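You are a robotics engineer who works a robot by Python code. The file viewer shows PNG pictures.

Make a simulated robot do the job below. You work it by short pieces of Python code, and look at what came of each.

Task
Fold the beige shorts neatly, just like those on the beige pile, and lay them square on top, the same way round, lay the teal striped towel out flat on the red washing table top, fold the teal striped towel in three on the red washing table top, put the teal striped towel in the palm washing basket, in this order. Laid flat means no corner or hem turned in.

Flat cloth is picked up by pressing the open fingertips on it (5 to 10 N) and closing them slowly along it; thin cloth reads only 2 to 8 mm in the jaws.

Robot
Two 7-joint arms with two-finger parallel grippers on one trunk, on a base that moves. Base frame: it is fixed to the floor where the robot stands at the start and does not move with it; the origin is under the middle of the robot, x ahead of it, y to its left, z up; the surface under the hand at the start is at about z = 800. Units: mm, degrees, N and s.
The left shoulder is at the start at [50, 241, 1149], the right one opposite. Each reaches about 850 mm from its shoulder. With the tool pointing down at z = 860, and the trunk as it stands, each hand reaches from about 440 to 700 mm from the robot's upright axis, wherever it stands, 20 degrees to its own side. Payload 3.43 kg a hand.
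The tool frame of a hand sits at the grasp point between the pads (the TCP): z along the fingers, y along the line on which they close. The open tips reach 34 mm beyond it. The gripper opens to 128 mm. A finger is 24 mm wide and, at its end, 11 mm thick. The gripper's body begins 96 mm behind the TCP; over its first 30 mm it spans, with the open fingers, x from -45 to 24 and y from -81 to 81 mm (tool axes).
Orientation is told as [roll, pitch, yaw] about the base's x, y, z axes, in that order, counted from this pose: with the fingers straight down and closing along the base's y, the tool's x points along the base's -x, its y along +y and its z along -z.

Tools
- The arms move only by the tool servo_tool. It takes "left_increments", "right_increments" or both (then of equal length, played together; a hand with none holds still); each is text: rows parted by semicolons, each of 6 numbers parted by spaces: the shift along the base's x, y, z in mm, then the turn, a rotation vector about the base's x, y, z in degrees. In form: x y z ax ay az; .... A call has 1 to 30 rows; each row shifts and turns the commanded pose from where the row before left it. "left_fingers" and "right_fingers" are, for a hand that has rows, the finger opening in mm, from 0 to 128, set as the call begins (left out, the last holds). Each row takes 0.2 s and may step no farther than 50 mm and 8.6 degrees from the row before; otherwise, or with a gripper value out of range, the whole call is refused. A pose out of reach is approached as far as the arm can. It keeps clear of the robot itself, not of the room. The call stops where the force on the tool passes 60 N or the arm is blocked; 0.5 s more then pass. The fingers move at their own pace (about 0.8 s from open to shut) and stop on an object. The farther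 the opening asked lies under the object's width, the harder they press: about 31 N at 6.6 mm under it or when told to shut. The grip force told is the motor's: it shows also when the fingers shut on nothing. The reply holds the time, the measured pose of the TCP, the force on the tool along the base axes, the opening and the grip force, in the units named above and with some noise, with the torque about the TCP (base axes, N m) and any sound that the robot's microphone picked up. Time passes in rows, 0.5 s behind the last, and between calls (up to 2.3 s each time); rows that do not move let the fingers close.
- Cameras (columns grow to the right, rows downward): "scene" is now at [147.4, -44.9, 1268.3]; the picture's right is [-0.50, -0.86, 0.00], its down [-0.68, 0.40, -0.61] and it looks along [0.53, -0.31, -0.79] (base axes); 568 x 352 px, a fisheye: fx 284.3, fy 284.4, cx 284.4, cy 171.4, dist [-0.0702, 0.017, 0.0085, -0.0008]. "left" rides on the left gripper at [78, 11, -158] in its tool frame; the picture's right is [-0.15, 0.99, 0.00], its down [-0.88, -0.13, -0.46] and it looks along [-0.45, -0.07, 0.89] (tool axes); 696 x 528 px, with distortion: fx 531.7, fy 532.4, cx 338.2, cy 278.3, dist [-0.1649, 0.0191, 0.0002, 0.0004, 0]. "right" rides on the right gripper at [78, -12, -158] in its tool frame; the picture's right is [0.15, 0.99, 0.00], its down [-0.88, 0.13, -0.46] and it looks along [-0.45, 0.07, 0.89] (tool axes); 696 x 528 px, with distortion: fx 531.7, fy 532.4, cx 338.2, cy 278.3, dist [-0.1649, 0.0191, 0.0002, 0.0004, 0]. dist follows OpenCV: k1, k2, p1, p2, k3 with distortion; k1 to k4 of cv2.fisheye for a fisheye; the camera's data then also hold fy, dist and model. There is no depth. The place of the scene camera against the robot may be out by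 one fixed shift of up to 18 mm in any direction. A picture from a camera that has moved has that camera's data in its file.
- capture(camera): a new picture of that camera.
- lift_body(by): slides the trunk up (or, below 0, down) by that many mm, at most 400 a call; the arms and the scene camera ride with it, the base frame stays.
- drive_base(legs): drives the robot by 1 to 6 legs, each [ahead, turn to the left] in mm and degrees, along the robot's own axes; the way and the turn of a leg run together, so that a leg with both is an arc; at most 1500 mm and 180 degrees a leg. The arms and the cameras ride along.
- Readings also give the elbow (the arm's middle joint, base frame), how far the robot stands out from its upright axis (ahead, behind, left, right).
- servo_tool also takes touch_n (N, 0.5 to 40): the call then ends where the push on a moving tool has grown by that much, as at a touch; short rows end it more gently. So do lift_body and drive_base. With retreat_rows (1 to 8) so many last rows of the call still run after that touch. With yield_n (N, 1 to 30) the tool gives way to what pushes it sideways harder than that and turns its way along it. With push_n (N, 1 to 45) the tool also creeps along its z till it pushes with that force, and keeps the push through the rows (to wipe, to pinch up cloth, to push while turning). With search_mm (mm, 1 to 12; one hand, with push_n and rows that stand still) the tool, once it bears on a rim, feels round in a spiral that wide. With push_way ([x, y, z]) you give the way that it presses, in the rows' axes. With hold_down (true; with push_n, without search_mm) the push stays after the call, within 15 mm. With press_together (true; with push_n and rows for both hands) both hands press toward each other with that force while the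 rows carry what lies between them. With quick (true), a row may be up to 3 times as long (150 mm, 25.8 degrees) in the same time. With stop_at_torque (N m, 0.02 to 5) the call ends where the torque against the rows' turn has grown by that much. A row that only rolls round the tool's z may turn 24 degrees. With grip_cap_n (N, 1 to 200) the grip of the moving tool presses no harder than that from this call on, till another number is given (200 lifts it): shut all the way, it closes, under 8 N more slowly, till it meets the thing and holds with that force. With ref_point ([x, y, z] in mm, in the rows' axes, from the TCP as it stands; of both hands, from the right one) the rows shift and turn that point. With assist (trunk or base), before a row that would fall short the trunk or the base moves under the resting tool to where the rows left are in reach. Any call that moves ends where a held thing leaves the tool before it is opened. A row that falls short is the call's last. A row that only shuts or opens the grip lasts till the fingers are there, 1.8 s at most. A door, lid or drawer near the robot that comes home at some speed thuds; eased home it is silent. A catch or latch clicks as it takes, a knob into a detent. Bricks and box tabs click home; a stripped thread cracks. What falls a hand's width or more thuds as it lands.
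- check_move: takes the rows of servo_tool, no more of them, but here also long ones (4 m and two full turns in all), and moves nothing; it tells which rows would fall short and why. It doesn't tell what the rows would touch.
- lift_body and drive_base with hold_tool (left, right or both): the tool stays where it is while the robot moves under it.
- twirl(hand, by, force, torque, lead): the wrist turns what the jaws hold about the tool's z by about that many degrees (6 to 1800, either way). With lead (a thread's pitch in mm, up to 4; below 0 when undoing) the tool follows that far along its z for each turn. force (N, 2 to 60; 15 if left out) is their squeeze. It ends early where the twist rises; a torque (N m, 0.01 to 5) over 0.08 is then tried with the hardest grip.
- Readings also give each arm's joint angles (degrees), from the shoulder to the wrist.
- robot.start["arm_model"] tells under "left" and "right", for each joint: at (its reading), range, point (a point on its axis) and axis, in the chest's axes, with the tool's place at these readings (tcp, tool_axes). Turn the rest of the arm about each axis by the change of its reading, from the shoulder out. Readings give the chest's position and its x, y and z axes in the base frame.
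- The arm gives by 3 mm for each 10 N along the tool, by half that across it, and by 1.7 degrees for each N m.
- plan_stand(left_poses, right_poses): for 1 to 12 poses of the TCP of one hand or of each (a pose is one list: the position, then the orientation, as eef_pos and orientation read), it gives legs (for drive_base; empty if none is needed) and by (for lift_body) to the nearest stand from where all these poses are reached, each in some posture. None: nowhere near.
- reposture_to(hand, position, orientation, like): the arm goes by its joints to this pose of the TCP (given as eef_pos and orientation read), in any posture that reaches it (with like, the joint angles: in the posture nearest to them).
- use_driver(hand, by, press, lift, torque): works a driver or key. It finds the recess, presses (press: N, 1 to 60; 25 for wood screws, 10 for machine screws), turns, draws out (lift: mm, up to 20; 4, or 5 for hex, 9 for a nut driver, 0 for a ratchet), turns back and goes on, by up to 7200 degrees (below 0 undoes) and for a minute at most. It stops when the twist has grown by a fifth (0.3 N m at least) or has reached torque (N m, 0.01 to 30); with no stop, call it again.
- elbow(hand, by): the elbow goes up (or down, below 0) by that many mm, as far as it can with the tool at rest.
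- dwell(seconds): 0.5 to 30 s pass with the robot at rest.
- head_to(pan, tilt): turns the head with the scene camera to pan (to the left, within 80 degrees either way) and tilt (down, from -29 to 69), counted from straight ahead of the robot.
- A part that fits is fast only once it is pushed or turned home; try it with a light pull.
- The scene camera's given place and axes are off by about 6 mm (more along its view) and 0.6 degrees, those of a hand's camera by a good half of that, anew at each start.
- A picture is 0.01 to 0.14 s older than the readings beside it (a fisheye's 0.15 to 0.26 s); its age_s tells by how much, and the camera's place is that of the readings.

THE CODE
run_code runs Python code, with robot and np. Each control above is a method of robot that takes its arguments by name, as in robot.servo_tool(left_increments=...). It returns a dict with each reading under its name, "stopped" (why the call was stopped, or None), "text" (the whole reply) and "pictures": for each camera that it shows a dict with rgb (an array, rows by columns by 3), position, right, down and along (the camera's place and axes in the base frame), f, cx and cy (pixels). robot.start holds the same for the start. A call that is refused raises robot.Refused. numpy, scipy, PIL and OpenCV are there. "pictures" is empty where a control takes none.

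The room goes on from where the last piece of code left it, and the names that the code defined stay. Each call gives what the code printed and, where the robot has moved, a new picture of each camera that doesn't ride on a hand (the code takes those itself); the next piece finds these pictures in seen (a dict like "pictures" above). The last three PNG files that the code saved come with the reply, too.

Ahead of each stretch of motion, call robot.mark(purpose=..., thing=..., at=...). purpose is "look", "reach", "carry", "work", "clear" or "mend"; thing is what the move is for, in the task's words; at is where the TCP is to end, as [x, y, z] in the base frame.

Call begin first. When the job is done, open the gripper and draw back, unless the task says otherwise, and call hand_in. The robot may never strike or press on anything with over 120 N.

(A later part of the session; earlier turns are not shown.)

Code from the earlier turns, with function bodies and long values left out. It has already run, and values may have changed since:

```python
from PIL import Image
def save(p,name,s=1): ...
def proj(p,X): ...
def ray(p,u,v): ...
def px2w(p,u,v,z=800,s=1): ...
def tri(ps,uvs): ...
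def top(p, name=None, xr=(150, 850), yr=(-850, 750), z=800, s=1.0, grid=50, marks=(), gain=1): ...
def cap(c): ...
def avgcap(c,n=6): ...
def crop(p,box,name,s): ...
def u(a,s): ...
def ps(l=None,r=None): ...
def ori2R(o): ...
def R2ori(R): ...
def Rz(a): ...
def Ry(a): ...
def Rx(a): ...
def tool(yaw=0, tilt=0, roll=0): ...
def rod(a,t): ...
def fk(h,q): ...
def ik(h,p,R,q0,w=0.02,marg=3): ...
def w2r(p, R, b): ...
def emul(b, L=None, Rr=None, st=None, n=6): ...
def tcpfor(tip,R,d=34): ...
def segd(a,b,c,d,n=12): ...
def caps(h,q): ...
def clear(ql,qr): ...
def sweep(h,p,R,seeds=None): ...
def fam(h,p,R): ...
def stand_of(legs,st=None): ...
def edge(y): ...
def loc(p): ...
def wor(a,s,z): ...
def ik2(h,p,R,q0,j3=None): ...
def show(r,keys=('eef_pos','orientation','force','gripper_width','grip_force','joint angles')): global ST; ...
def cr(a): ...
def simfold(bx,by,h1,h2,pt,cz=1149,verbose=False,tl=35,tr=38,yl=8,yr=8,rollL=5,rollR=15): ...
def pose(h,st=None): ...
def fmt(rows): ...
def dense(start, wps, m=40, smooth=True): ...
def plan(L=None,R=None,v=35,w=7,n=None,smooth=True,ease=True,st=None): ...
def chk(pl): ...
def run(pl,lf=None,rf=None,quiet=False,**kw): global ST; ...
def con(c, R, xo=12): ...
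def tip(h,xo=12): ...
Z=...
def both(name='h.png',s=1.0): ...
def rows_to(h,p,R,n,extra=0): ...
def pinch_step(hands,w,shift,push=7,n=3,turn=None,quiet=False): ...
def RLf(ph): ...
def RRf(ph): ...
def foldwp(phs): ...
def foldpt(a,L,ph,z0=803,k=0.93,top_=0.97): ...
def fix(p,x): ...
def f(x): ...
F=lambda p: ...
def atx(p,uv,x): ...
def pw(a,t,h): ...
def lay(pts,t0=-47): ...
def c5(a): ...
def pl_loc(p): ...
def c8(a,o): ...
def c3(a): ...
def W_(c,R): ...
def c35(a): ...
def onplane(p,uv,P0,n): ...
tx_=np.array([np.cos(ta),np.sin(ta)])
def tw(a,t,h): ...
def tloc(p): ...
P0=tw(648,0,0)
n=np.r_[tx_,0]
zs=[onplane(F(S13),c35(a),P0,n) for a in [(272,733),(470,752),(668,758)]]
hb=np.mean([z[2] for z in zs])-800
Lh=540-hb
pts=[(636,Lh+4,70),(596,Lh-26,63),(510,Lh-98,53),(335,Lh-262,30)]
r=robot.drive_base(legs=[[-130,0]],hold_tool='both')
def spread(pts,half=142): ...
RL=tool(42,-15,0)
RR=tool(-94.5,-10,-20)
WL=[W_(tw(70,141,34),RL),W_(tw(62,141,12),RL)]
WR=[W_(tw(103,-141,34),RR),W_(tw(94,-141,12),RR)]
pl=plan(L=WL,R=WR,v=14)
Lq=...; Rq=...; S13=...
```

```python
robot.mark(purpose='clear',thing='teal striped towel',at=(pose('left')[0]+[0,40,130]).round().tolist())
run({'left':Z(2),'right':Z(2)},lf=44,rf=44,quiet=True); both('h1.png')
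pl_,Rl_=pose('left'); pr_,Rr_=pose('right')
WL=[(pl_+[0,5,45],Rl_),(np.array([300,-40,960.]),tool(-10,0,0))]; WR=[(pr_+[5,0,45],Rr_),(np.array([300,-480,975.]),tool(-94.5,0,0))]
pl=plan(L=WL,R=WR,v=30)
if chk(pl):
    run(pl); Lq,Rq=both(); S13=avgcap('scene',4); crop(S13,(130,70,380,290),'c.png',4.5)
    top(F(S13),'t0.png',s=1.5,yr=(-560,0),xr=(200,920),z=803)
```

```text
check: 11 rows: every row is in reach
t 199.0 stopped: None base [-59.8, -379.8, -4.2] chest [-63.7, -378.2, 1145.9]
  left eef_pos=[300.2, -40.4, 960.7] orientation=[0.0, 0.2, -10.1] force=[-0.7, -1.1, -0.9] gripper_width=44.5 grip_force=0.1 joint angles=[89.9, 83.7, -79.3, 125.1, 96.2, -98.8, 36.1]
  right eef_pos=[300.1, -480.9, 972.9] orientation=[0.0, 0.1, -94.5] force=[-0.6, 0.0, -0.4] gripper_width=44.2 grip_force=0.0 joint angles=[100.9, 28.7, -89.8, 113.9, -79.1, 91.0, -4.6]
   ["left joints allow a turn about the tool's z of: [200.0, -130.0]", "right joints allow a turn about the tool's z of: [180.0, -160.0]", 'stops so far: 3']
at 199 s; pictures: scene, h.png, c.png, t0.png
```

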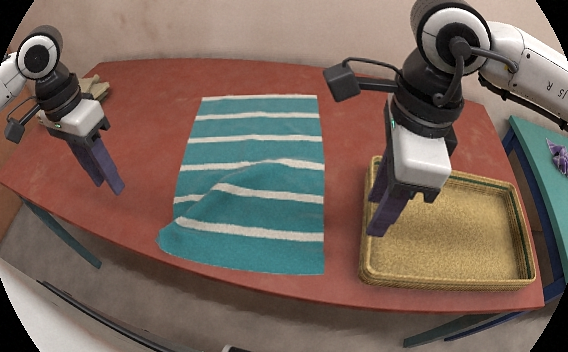

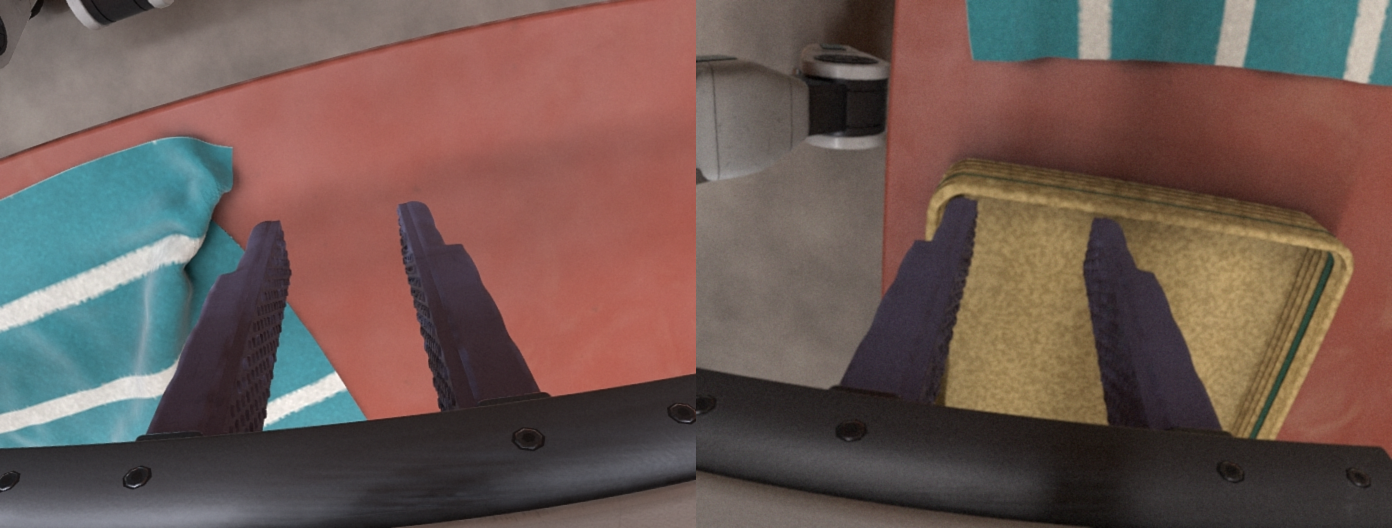

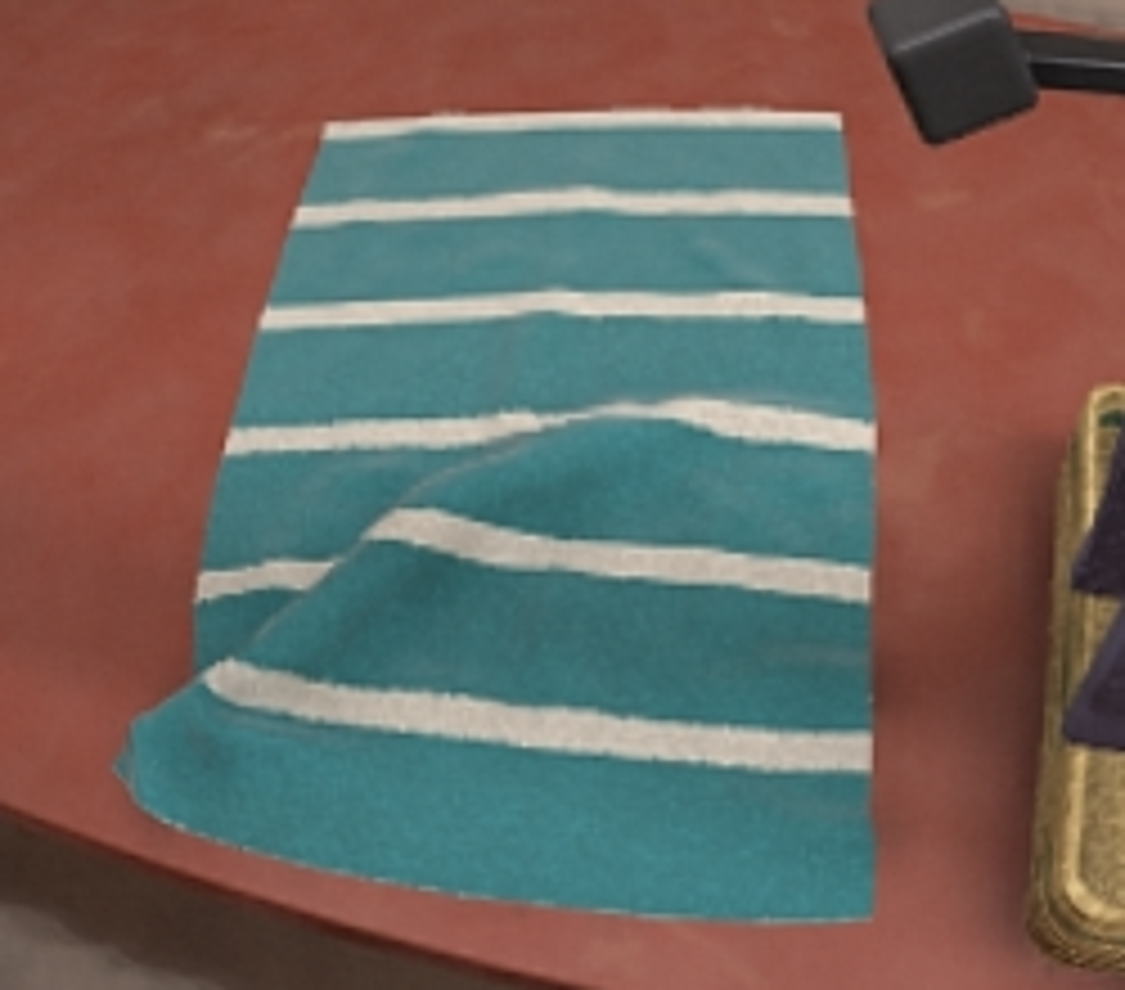

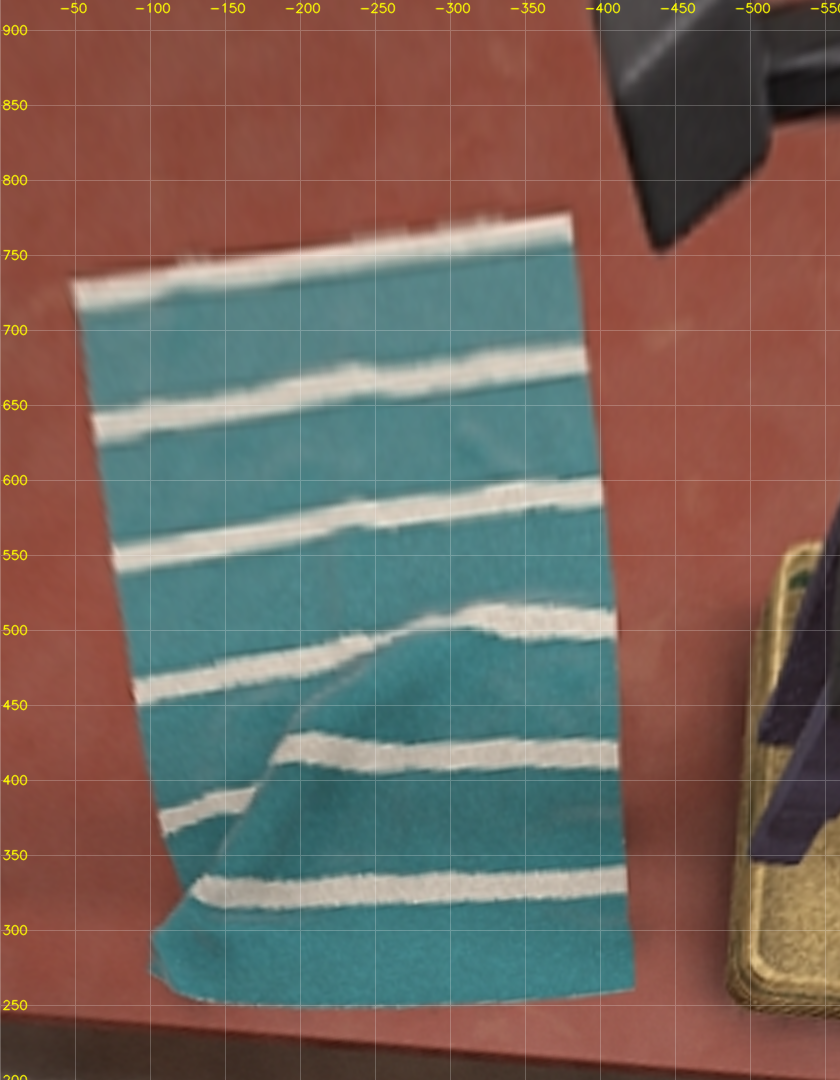

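```python
RR=tool(-92,-33,0); RL=tool(-2,0,0)
pR=con((274,-148,808),RR); pL=con((470,-135,808),RL)
WL=[(np.array([420,-100,910.]),tool(-5,0,0)),(pL,RL)]; WR=[(np.array([285,-260,920.]),tool(-93,-22,0)),(pR,RR)]
pl=plan(L=WL,R=WR,v=32)
robot.mark(purpose='reach',thing='teal striped towel',at=pL.round().tolist())
if chk(pl):
    run(pl,rf=12,quiet=True)
    run({'left':Z(7),'right':Z(7)},push_n=6,push_way=[0,0,-1]); print(tip('left'),tip('right')); both('h1.png')
    rows=np.zeros((7,6)); rows[:6,:3]=np.array([50,-2,0])/6; rows[:6,5]=-4/6
    robot.mark(purpose='work',thing='teal striped towel',at=(pose('left')[0]+[50,-2,0]).round().tolist())
    run({'left':rows,'right':Z(7)},push_n=6,push_way=[0,0,-1]); both(); S13=avgcap('scene',4); crop(S13,(130,70,380,290),'c.png',4.5)
```

```text
check: 13 rows: every row is in reach
t 204.3 stopped: None base [-59.8, -379.8, -4.2] chest [-64.4, -378.6, 1147.4]
  left eef_pos=[470.0, -135.7, 835.8] orientation=[-0.1, -0.4, -1.6] force=[0.6, 2.4, 6.3] gripper_width=43.4 grip_force=0.0 joint angles=[78.5, 47.7, -86.8, 86.8, 82.5, -83.9, 42.1]
  right eef_pos=[273.9, -155.9, 836.2] orientation=[0.2, 33.1, -92.1] force=[-0.1, -1.6, 5.5] gripper_width=12.2 grip_force=0.0 joint angles=[76.2, -8.0, -98.2, 87.9, -107.5, 50.6, 7.1]
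   ["left joints allow a turn about the tool's z of: [210.0, -130.0]", "right joints allow a turn about the tool's z of: [190.0, -180.0]", 'stops so far: 3']
[ 470.2 -135.8  801.8] [ 274.3 -147.4  801.2]
t 206.1 stopped: None base [-59.8, -379.8, -4.2] chest [-64.5, -378.6, 1147.4]
  left eef_pos=[518.8, -136.8, 835.7] orientation=[0.1, 0.0, -5.8] force=[-2.2, 1.8, 3.1] gripper_width=43.4 grip_force=0.1 joint angles=[79.1, 39.6, -85.8, 70.8, 83.0, -84.7, 29.9]
  right eef_pos=[273.9, -155.8, 836.1] orientation=[0.2, 33.2, -92.1] force=[0.4, -2.3, 7.1] gripper_width=12.2 grip_force=0.0 joint angles=[76.2, -8.0, -98.1, 87.9, -107.5, 50.5, 7.0]
   ["left joints allow a turn about the tool's z of: [200.0, -140.0]", "right joints allow a turn about the tool's z of: [190.0, -180.0]", 'stops so far: 3']
at 206 s; pictures: scene, h1.png, h.png, c.png
```

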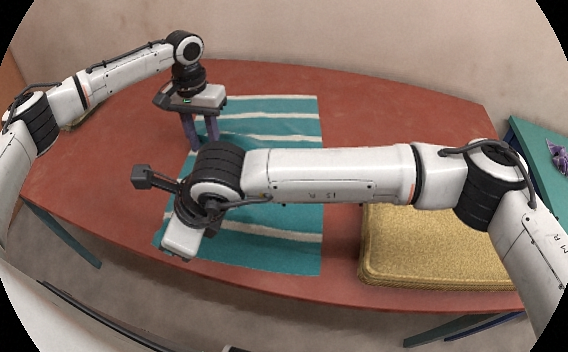

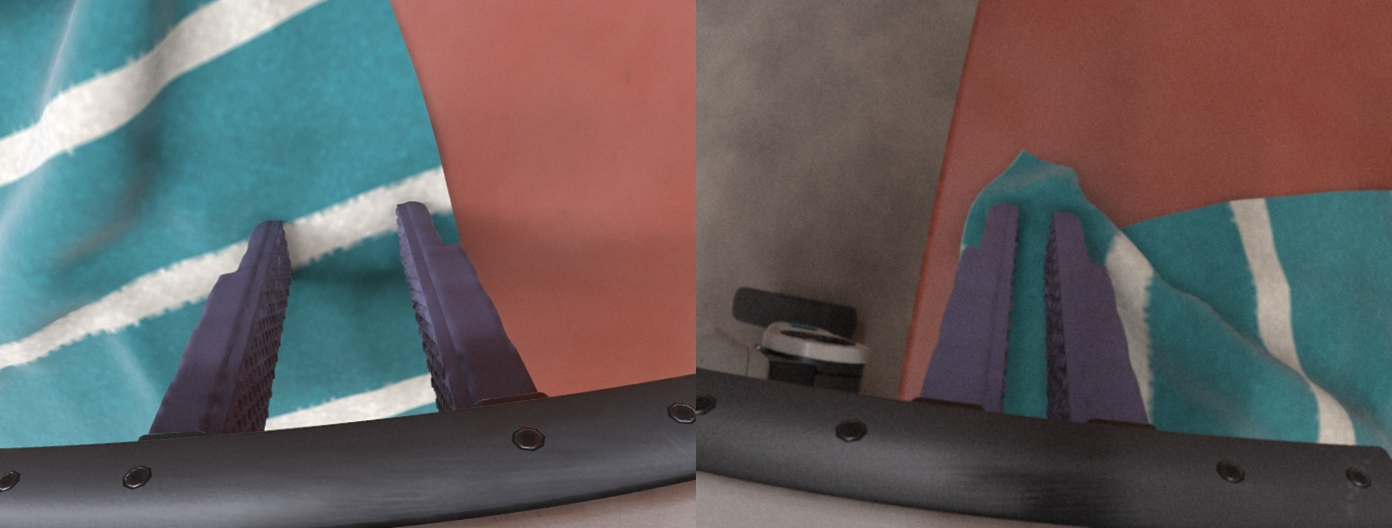

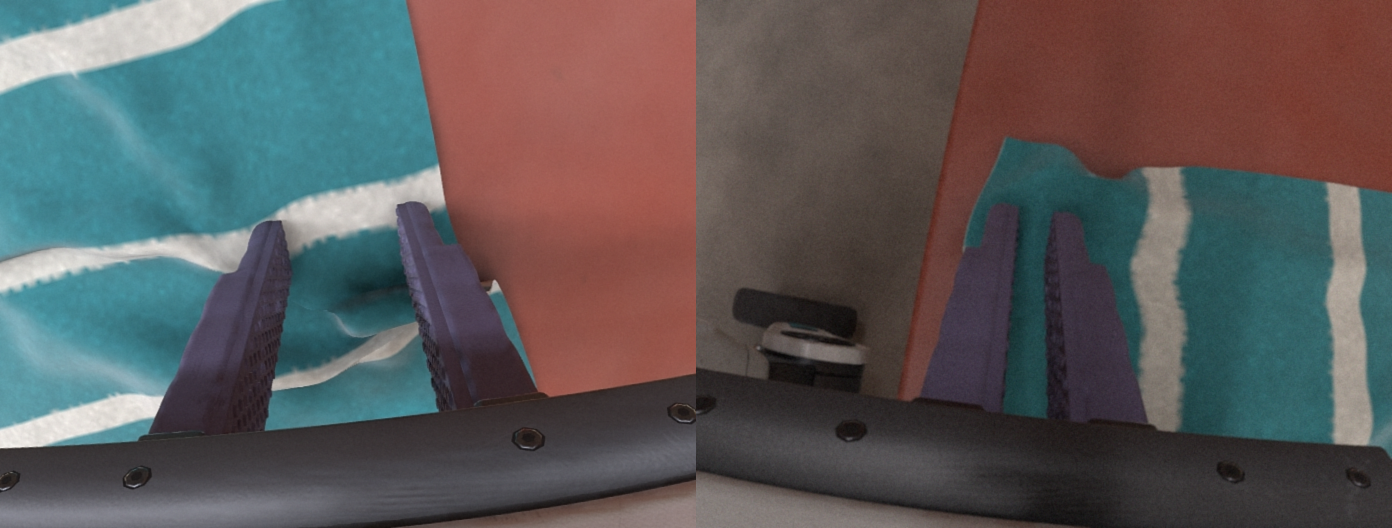

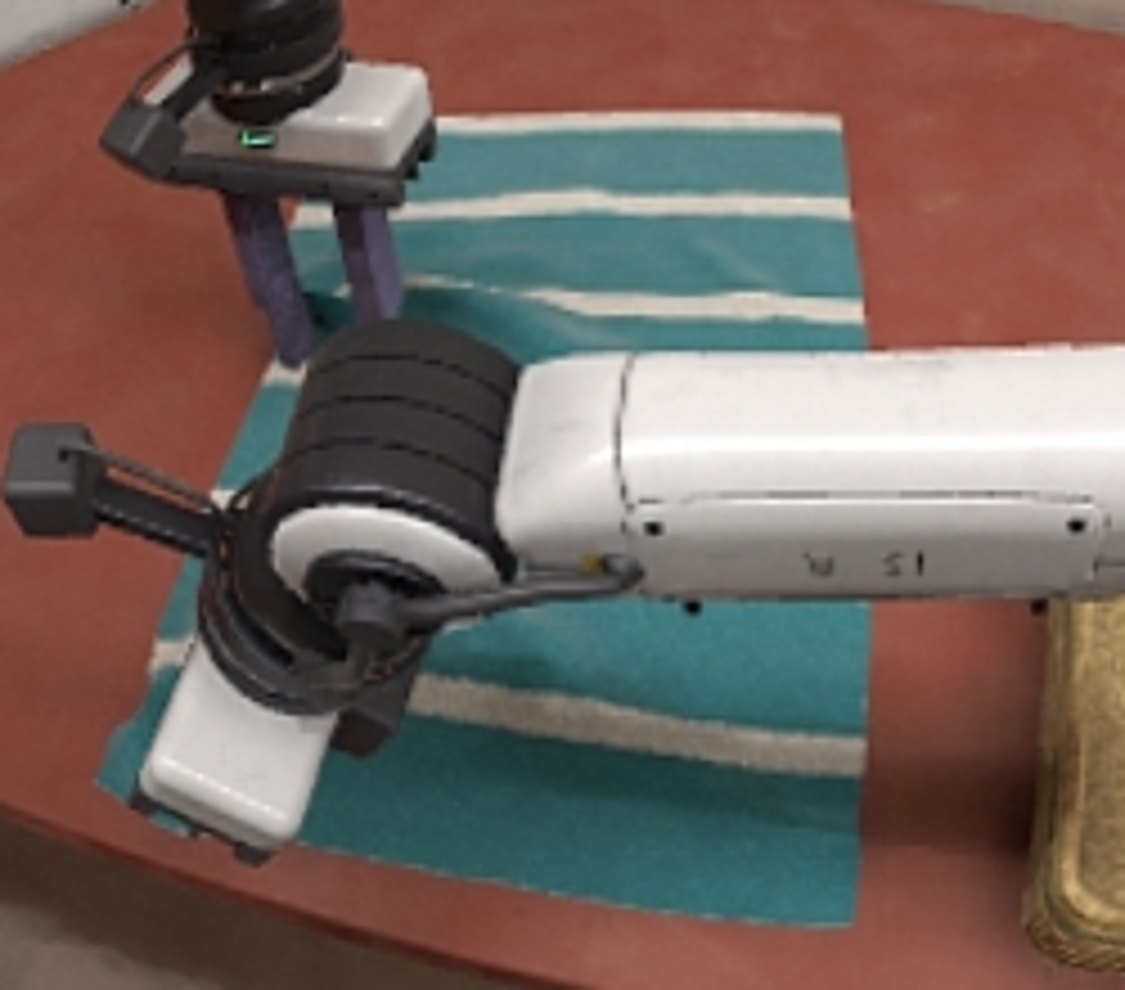

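```python
RL=tool(2,38,0); pL=con((692,-102,807),RL)
WL=[(pose('left')[0]+[10,3,55],tool(-3,8,0)),(con((680,-104,850),RL),RL),(pL,RL)]
pl=plan(L=WL,v=32); ok=chk(pl) and chk(plan(L=WL+[(pL+[50,-6,-6],RL)],v=32))
robot.mark(purpose='reach',thing='teal striped towel',at=pL.round().tolist())
if ok:
    run(pl,quiet=True)
    run({'left':Z(6)},push_n=5,push_way=[0,0,-1]); print(tip('left'),tip('right')); both('h1.png')
    rows=np.zeros((7,6)); rows[:6,:3]=np.array([50,-12,0])/6; rows[:6,5]=-5/6
    robot.mark(purpose='work',thing='teal striped towel',at=(pose('left')[0]+[50,-12,0]).round().tolist())
    run({'left':rows},push_n=5,push_way=[0,0,-1]); both(); S13=avgcap('scene',4); crop(S13,(130,70,380,290),'c.png',4.5)
```

```text
check: 10 rows: every row is in reach
check: 12 rows: every row is in reach
t 209.9 stopped: None base [-59.8, -379.8, -4.2] chest [-64.3, -378.5, 1147.5]
  left eef_pos=[681.5, -102.7, 835.6] orientation=[-0.1, -38.4, 2.0] force=[2.4, 2.5, 4.6] gripper_width=43.4 grip_force=0.0 joint angles=[73.0, 37.5, -83.3, 60.5, 56.1, -48.2, 40.4]
  right eef_pos=[273.9, -155.7, 836.1] orientation=[0.1, 33.2, -92.1] force=[0.2, -2.2, 7.0] gripper_width=12.2 grip_force=0.0 joint angles=[76.1, -8.0, -98.1, 87.9, -107.4, 50.5, 6.9]
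   ["left joints allow a turn about the tool's z of: [220.0, -170.0]", 'stops so far: 3']
[ 693.2 -102.4  801.5] [ 274.3 -147.1  801.1]
t 211.6 stopped: None base [-59.8, -379.8, -4.2] chest [-64.2, -378.5, 1147.5]
  left eef_pos=[730.8, -114.3, 835.3] orientation=[0.0, -38.0, -3.0] force=[-1.0, 4.4, 2.7] gripper_width=43.4 grip_force=0.0 joint angles=[74.4, 23.6, -78.4, 33.0, 68.6, -43.7, 14.9]
  right eef_pos=[273.9, -155.7, 836.1] orientation=[0.1, 33.2, -92.1] force=[0.4, -2.3, 7.0] gripper_width=12.2 grip_force=0.1 joint angles=[76.2, -8.0, -98.1, 87.9, -107.4, 50.5, 6.9]
   ["left joints allow a turn about the tool's z of: [190.0, -160.0]", 'stops so far: 3']
at 212 s; pictures: scene, h1.png, h.png, c.png
```

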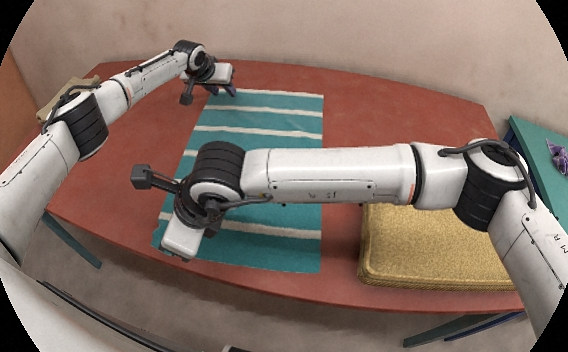

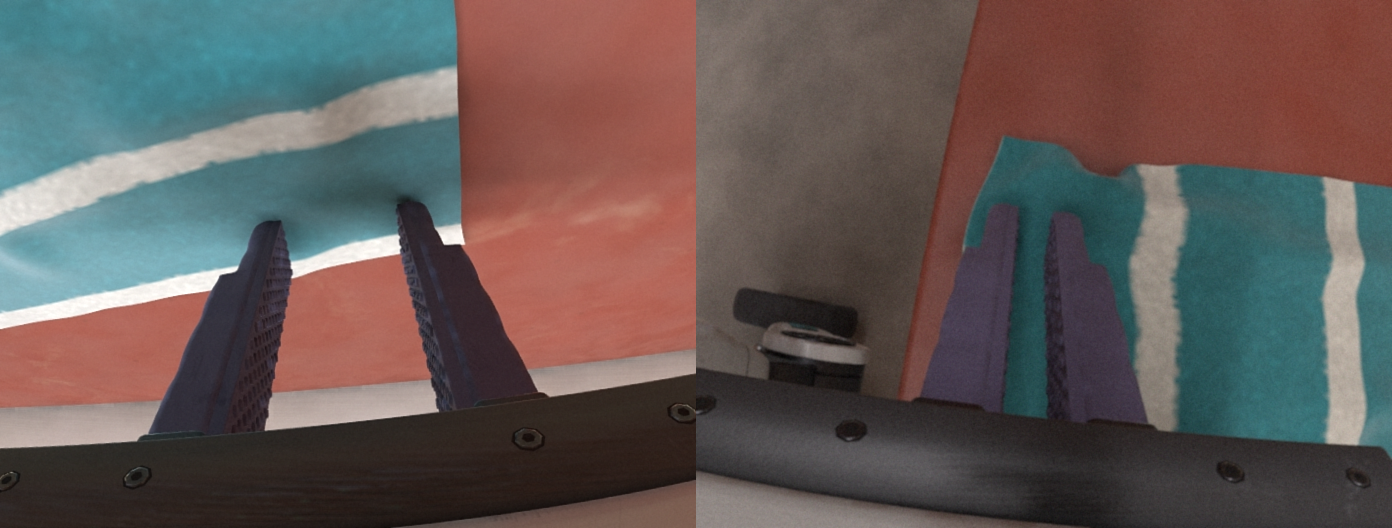

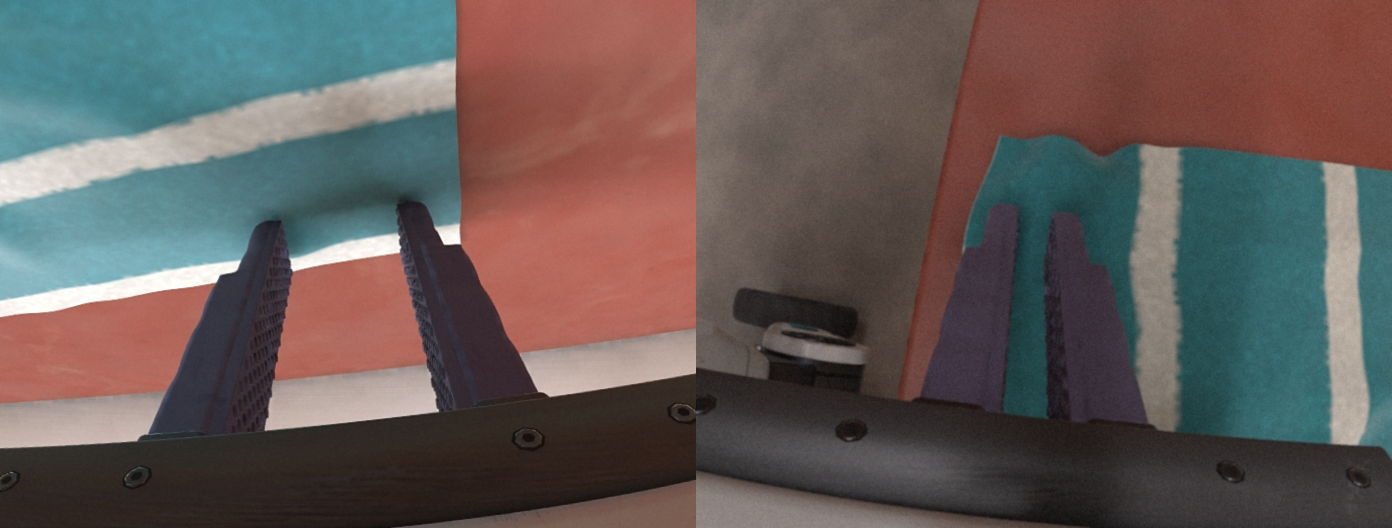

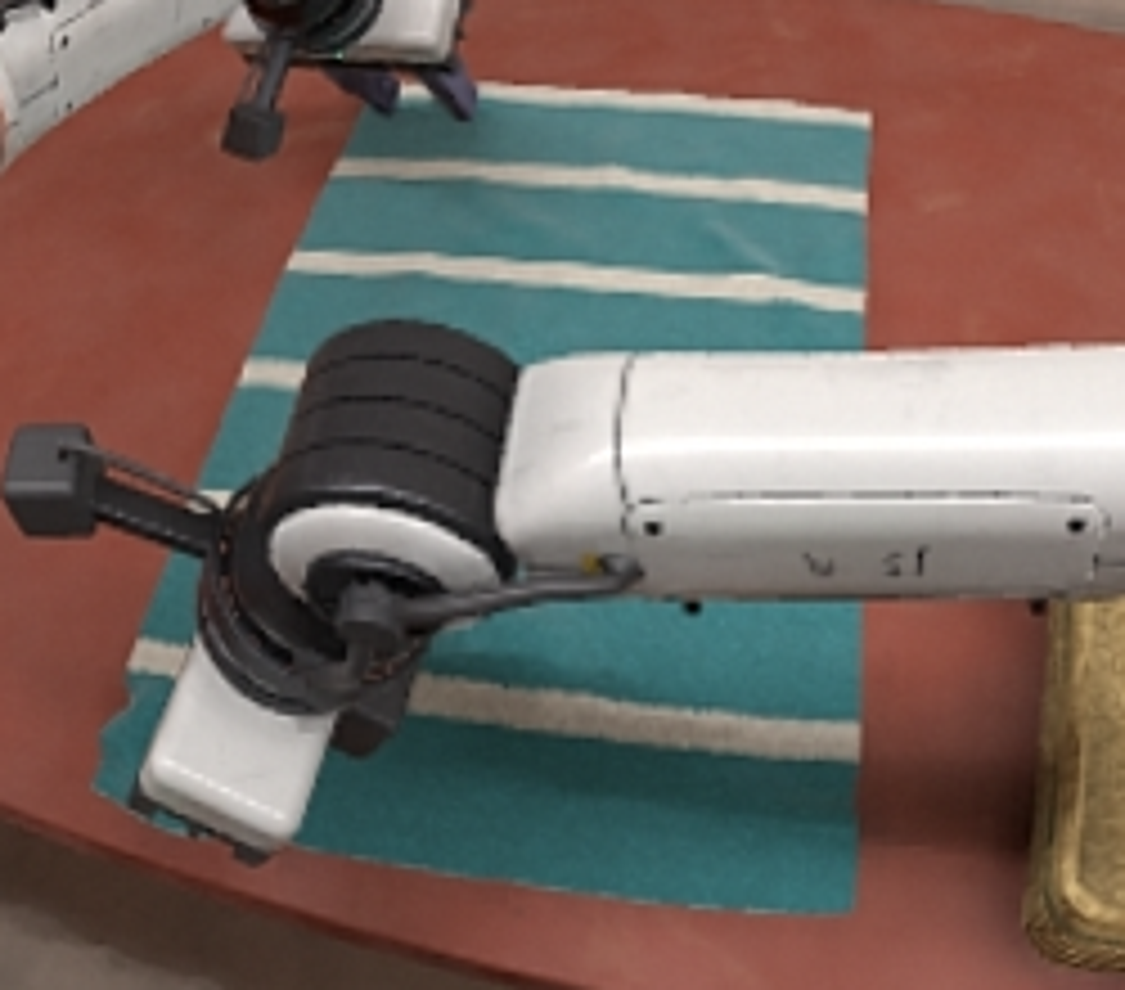

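```python
pl_,Rl_=pose('left'); pr_,Rr_=pose('right'); RP=tool(-91,0,0)
WL=[(pl_+[-5,0,45],Rl_),(np.array([520,-50,940.]),tool(-45,12,0)),(np.array([300,-60,950.]),RP)]
WR=[(pr_+[0,-5,45],Rr_),(np.array([278,-290,930.]),tool(-91,-16,0)),(np.array([285,-440,950.]),RP)]
pl=plan(L=WL,R=WR,v=38,w=8)
robot.mark(purpose='clear',thing='teal striped towel',at=WL[-1][0].round().tolist())
if chk(pl):
    run(pl,lf=44,rf=44); Lq,Rq=both(); S14=avgcap('scene',8); crop(S14,(130,70,380,290),'c.png',4.5)
    top(F(S14),'t0.png',s=1.6,yr=(-520,0),xr=(200,850),z=802)
```

```text
check: 15 rows: every row is in reach
t 215.2 stopped: None base [-59.8, -379.7, -4.2] chest [-63.6, -378.0, 1147.4]
  left eef_pos=[300.4, -59.7, 948.8] orientation=[-0.1, 0.0, -90.8] force=[1.3, 1.8, 0.5] gripper_width=43.4 grip_force=0.0 joint angles=[82.4, 81.1, -73.9, 126.7, 94.3, -97.6, -40.6]
  right eef_pos=[284.8, -440.8, 946.9] orientation=[-0.2, -0.1, -91.0] force=[-0.8, 0.1, -0.2] gripper_width=44.2 grip_force=0.0 joint angles=[98.9, 21.4, -92.2, 113.5, -81.7, 87.8, -1.7]
   ["left joints allow a turn about the tool's z of: [130.0, -210.0]", "right joints allow a turn about the tool's z of: [220.0, -170.0]", 'stops so far: 3']
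at 215 s; pictures: scene, h.png, c.png, t0.png
```

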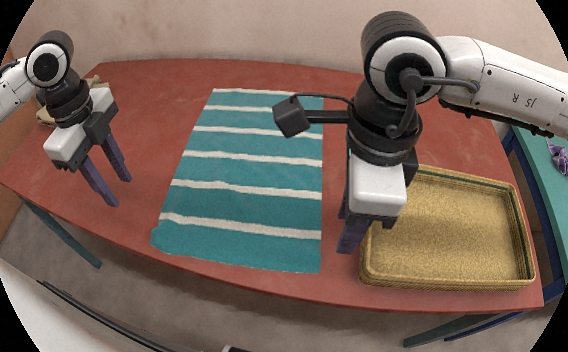

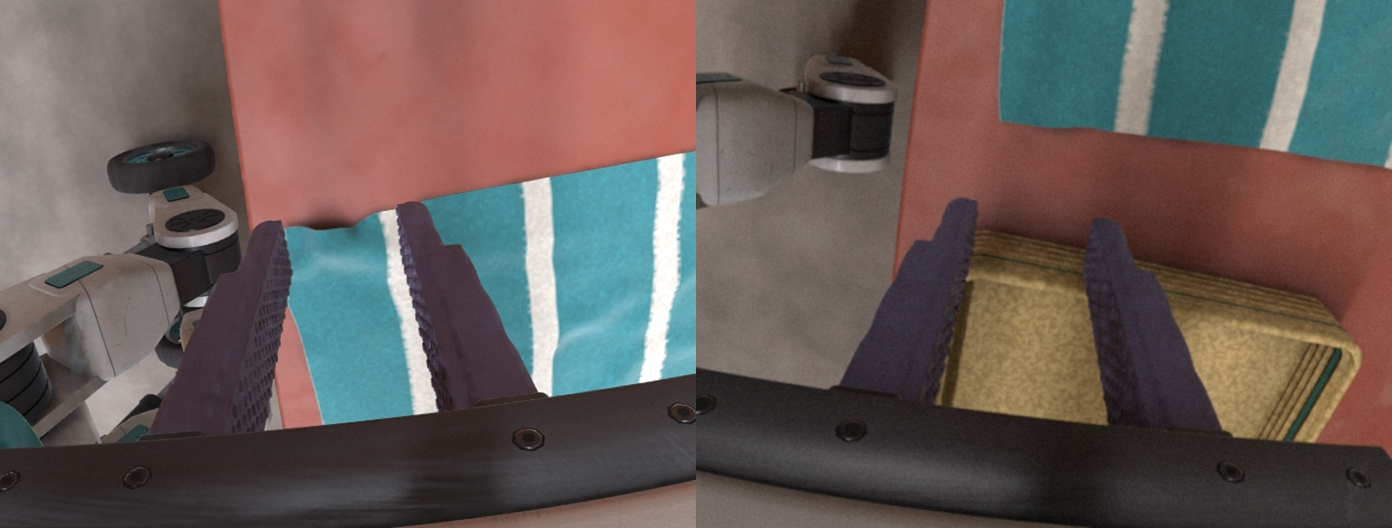

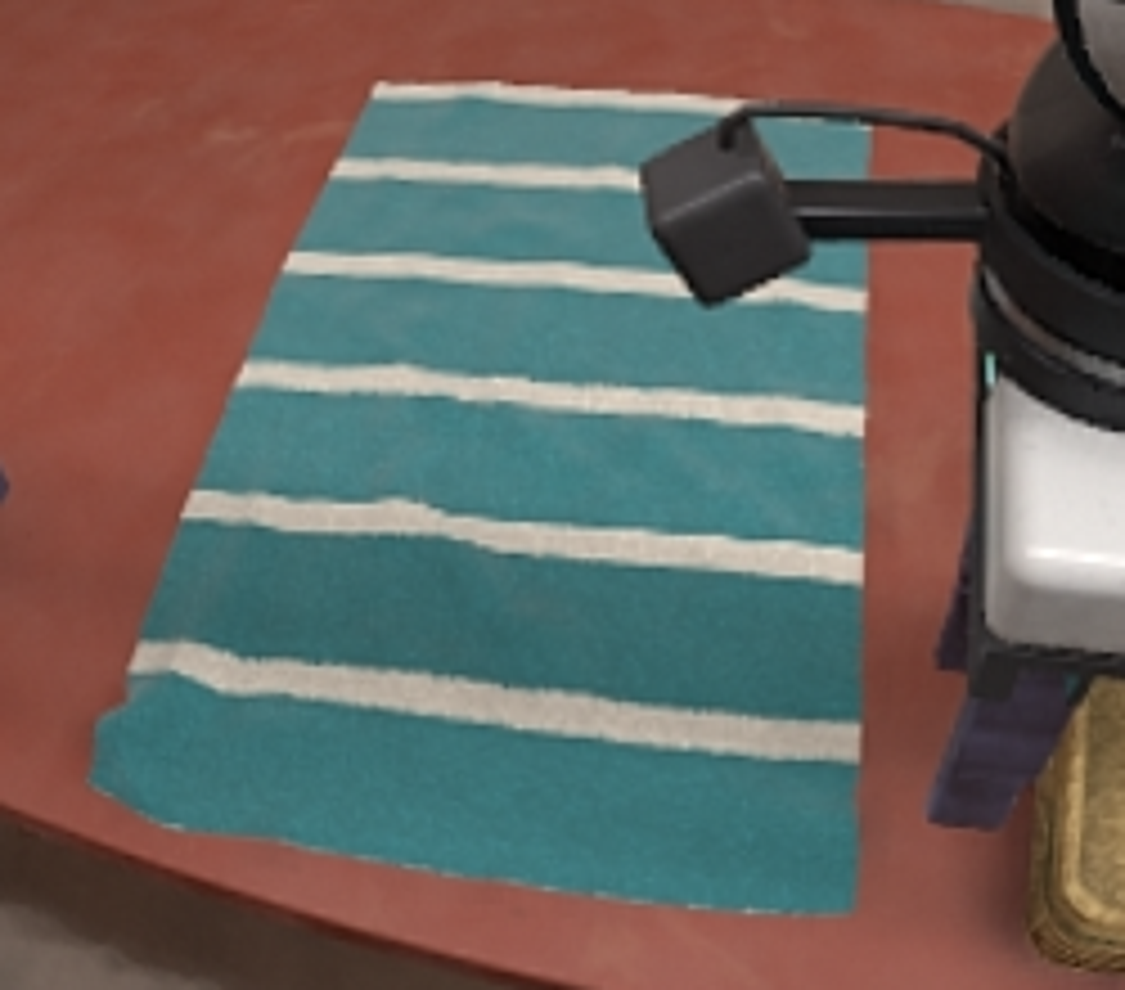

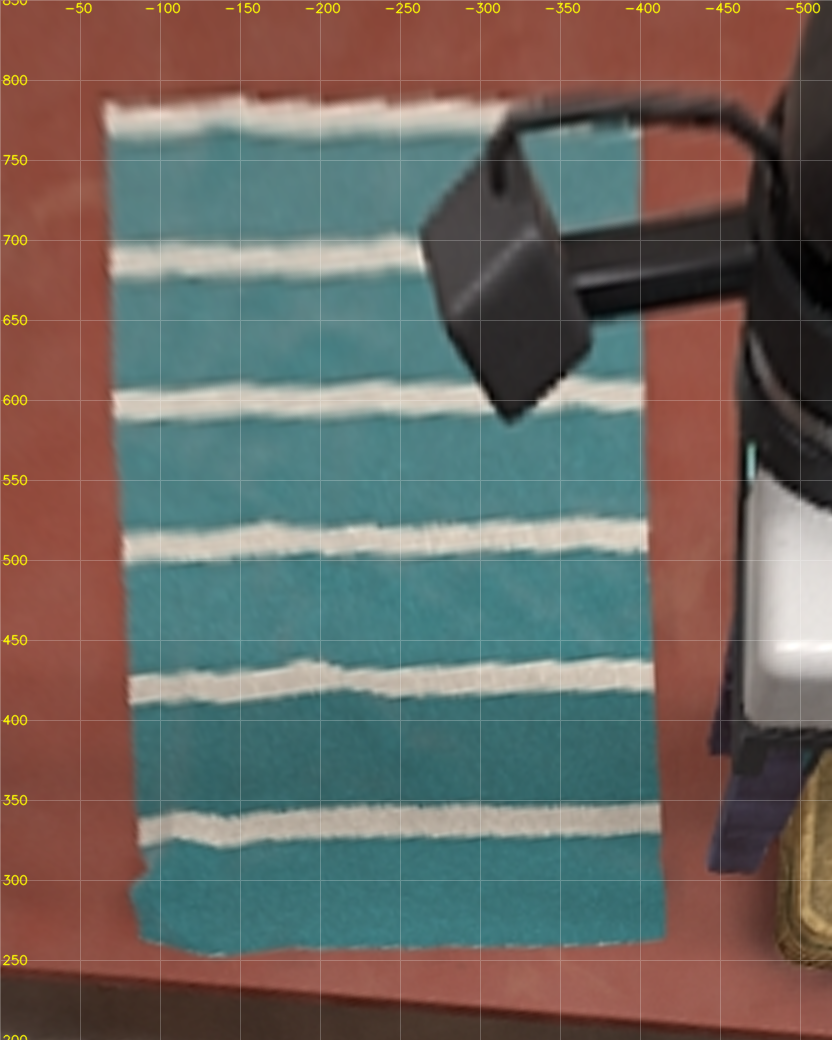

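```python
Lq=avgcap('left',4); crop(Lq,(250,160,450,340),'l.png',5)
crop(S14,(140,200,200,265),'c.png',14)
ims=[]
for z in (802,808,814):
    top(Lq,'a.png',s=4,yr=(-150,-60),xr=(240,370),z=z,grid=10); top(F(S14),'b.png',s=4,yr=(-150,-60),xr=(240,370),z=z,grid=10)
    ims.append(np.vstack([np.array(Image.open('a.png')),np.array(Image.open('b.png'))]))
Image.fromarray(np.hstack(ims)).save('t0.png'); crop(Lq,(250,160,450,340),'l.png',5); crop(S14,(140,200,200,265),'c.png',14)
```

```text
at 215 s; pictures: t0.png, l.png, c.png
```

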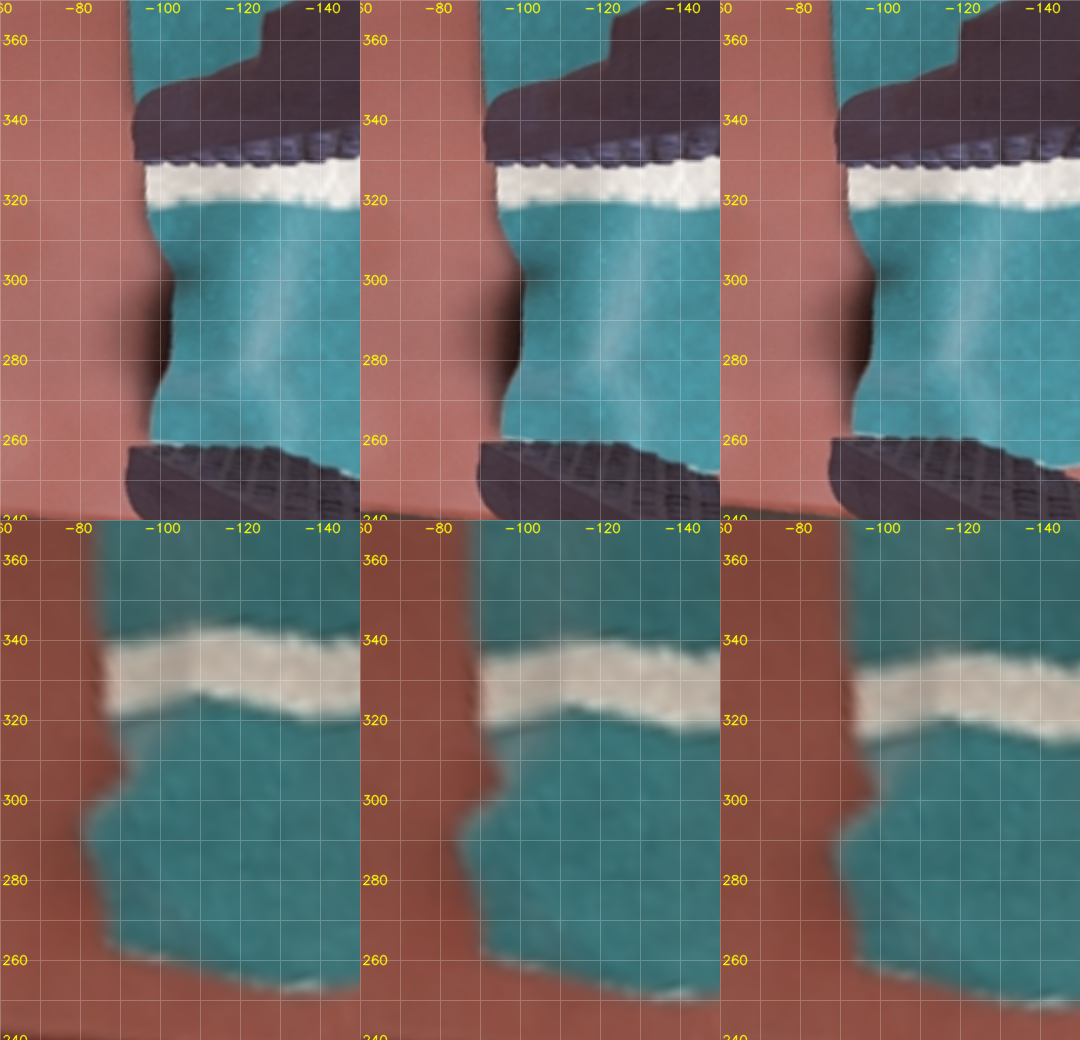

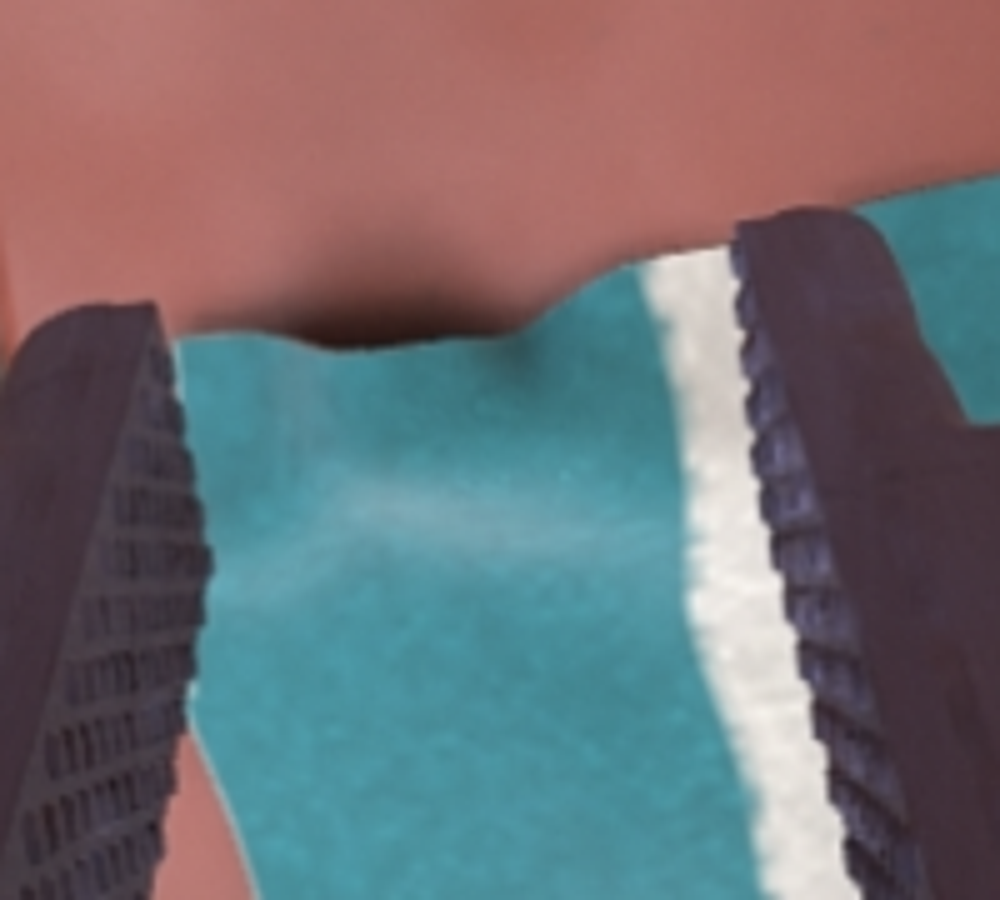

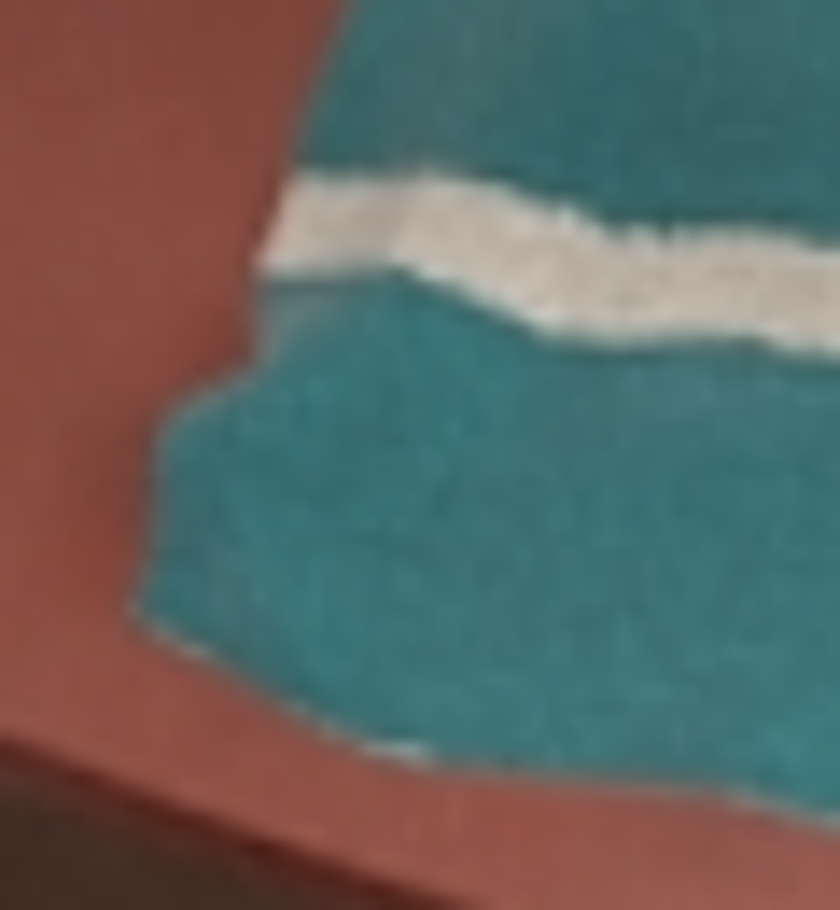

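```python
pL=con((288,-109,809),RP)
robot.mark(purpose='work',thing='teal striped towel',at=pL.round().tolist())
pl=plan(L=[(pL+[0,8,40],RP),(pL,RP)],v=28)
if chk(pl):
    run(pl,lf=13,quiet=True); run({'left':Z(6)},push_n=5,push_way=[0,0,-1],quiet=True); a0=cap('left')
    pinch_step(['left'],34,0,push=5,n=3); a1=cap('left')
    robot.mark(purpose='clear',thing='teal striped towel',at=(pL+[0,0,45]).round().tolist())
    run(plan(L=[(pose('left')[0]+[-3,0,60],RP)],v=25),quiet=True); a2=cap('left')
    Image.fromarray(np.hstack([a['rgb'][60:380,130:560] for a in (a0,a1,a2)])).save('l.png')
    S15=avgcap('scene',6); crop(S15,(130,170,220,275),'c.png',9)
```

```text
check: 6 rows: every row is in reach
t 219.5 stopped: None base [-59.8, -379.8, -4.2] chest [-63.8, -378.2, 1147.0]
  left eef_pos=[287.9, -108.9, 836.1] orientation=[-0.1, 0.0, -91.1] force=[-0.4, 2.1, 4.4] gripper_width=34.6 grip_force=0.1 joint angles=[71.5, 73.7, -86.1, 129.8, 77.2, -82.7, -30.0]
  right eef_pos=[284.6, -440.8, 946.9] orientation=[-0.2, -0.1, -91.0] force=[-0.8, 0.3, -0.2] gripper_width=44.2 grip_force=0.0 joint angles=[98.9, 21.4, -92.2, 113.4, -81.7, 87.8, -1.7]
   ["left joints allow a turn about the tool's z of: [140.0, -200.0]", 'stops so far: 3']
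at 221 s; pictures: scene, l.png, c.png
```

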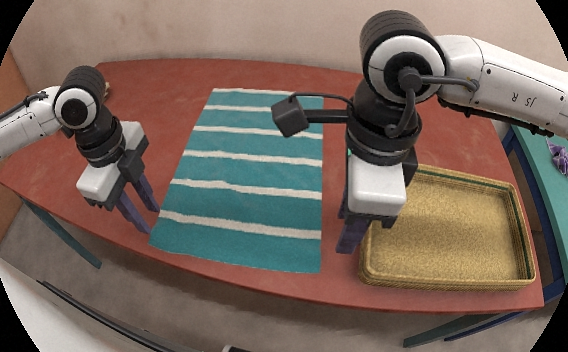

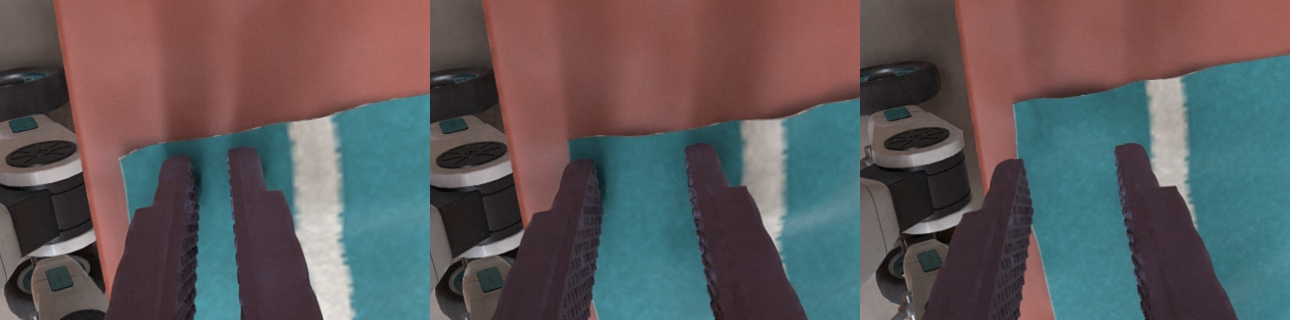

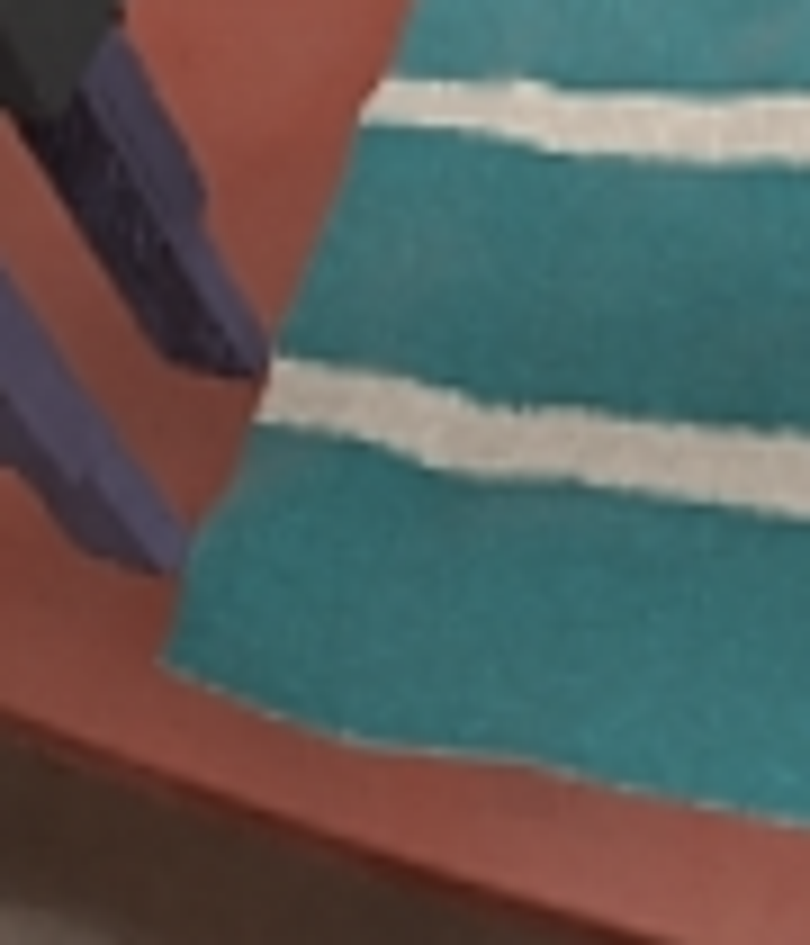

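```python
r=robot.dwell(seconds=2); ST=r
Lq=avgcap('left',3); Rq=avgcap('right',3); S15=avgcap('scene',8)
top(Lq,'a.png',s=4,yr=(-170,-60),xr=(225,375),z=802,grid=10); top(Rq,'b.png',s=4,yr=(-450,-340),xr=(225,375),z=802,grid=10,gain=1.3)
Image.fromarray(np.hstack([np.array(Image.open('a.png')),np.array(Image.open('b.png'))])).save('t1.png')
def towelmask(im):
    im=im.astype(float); return ((im[...,1]-im[...,0])>-22)&(im.sum(2)>190)
top(F(S15),'t0.png',s=1.6,yr=(-520,0),xr=(200,850),z=802)
Image.fromarray(np.hstack([np.array(Image.open('a.png')),np.array(Image.open('b.png'))])).save('t1.png')
```

```text
at 223 s; pictures: scene, b.png, t0.png, t1.png
```

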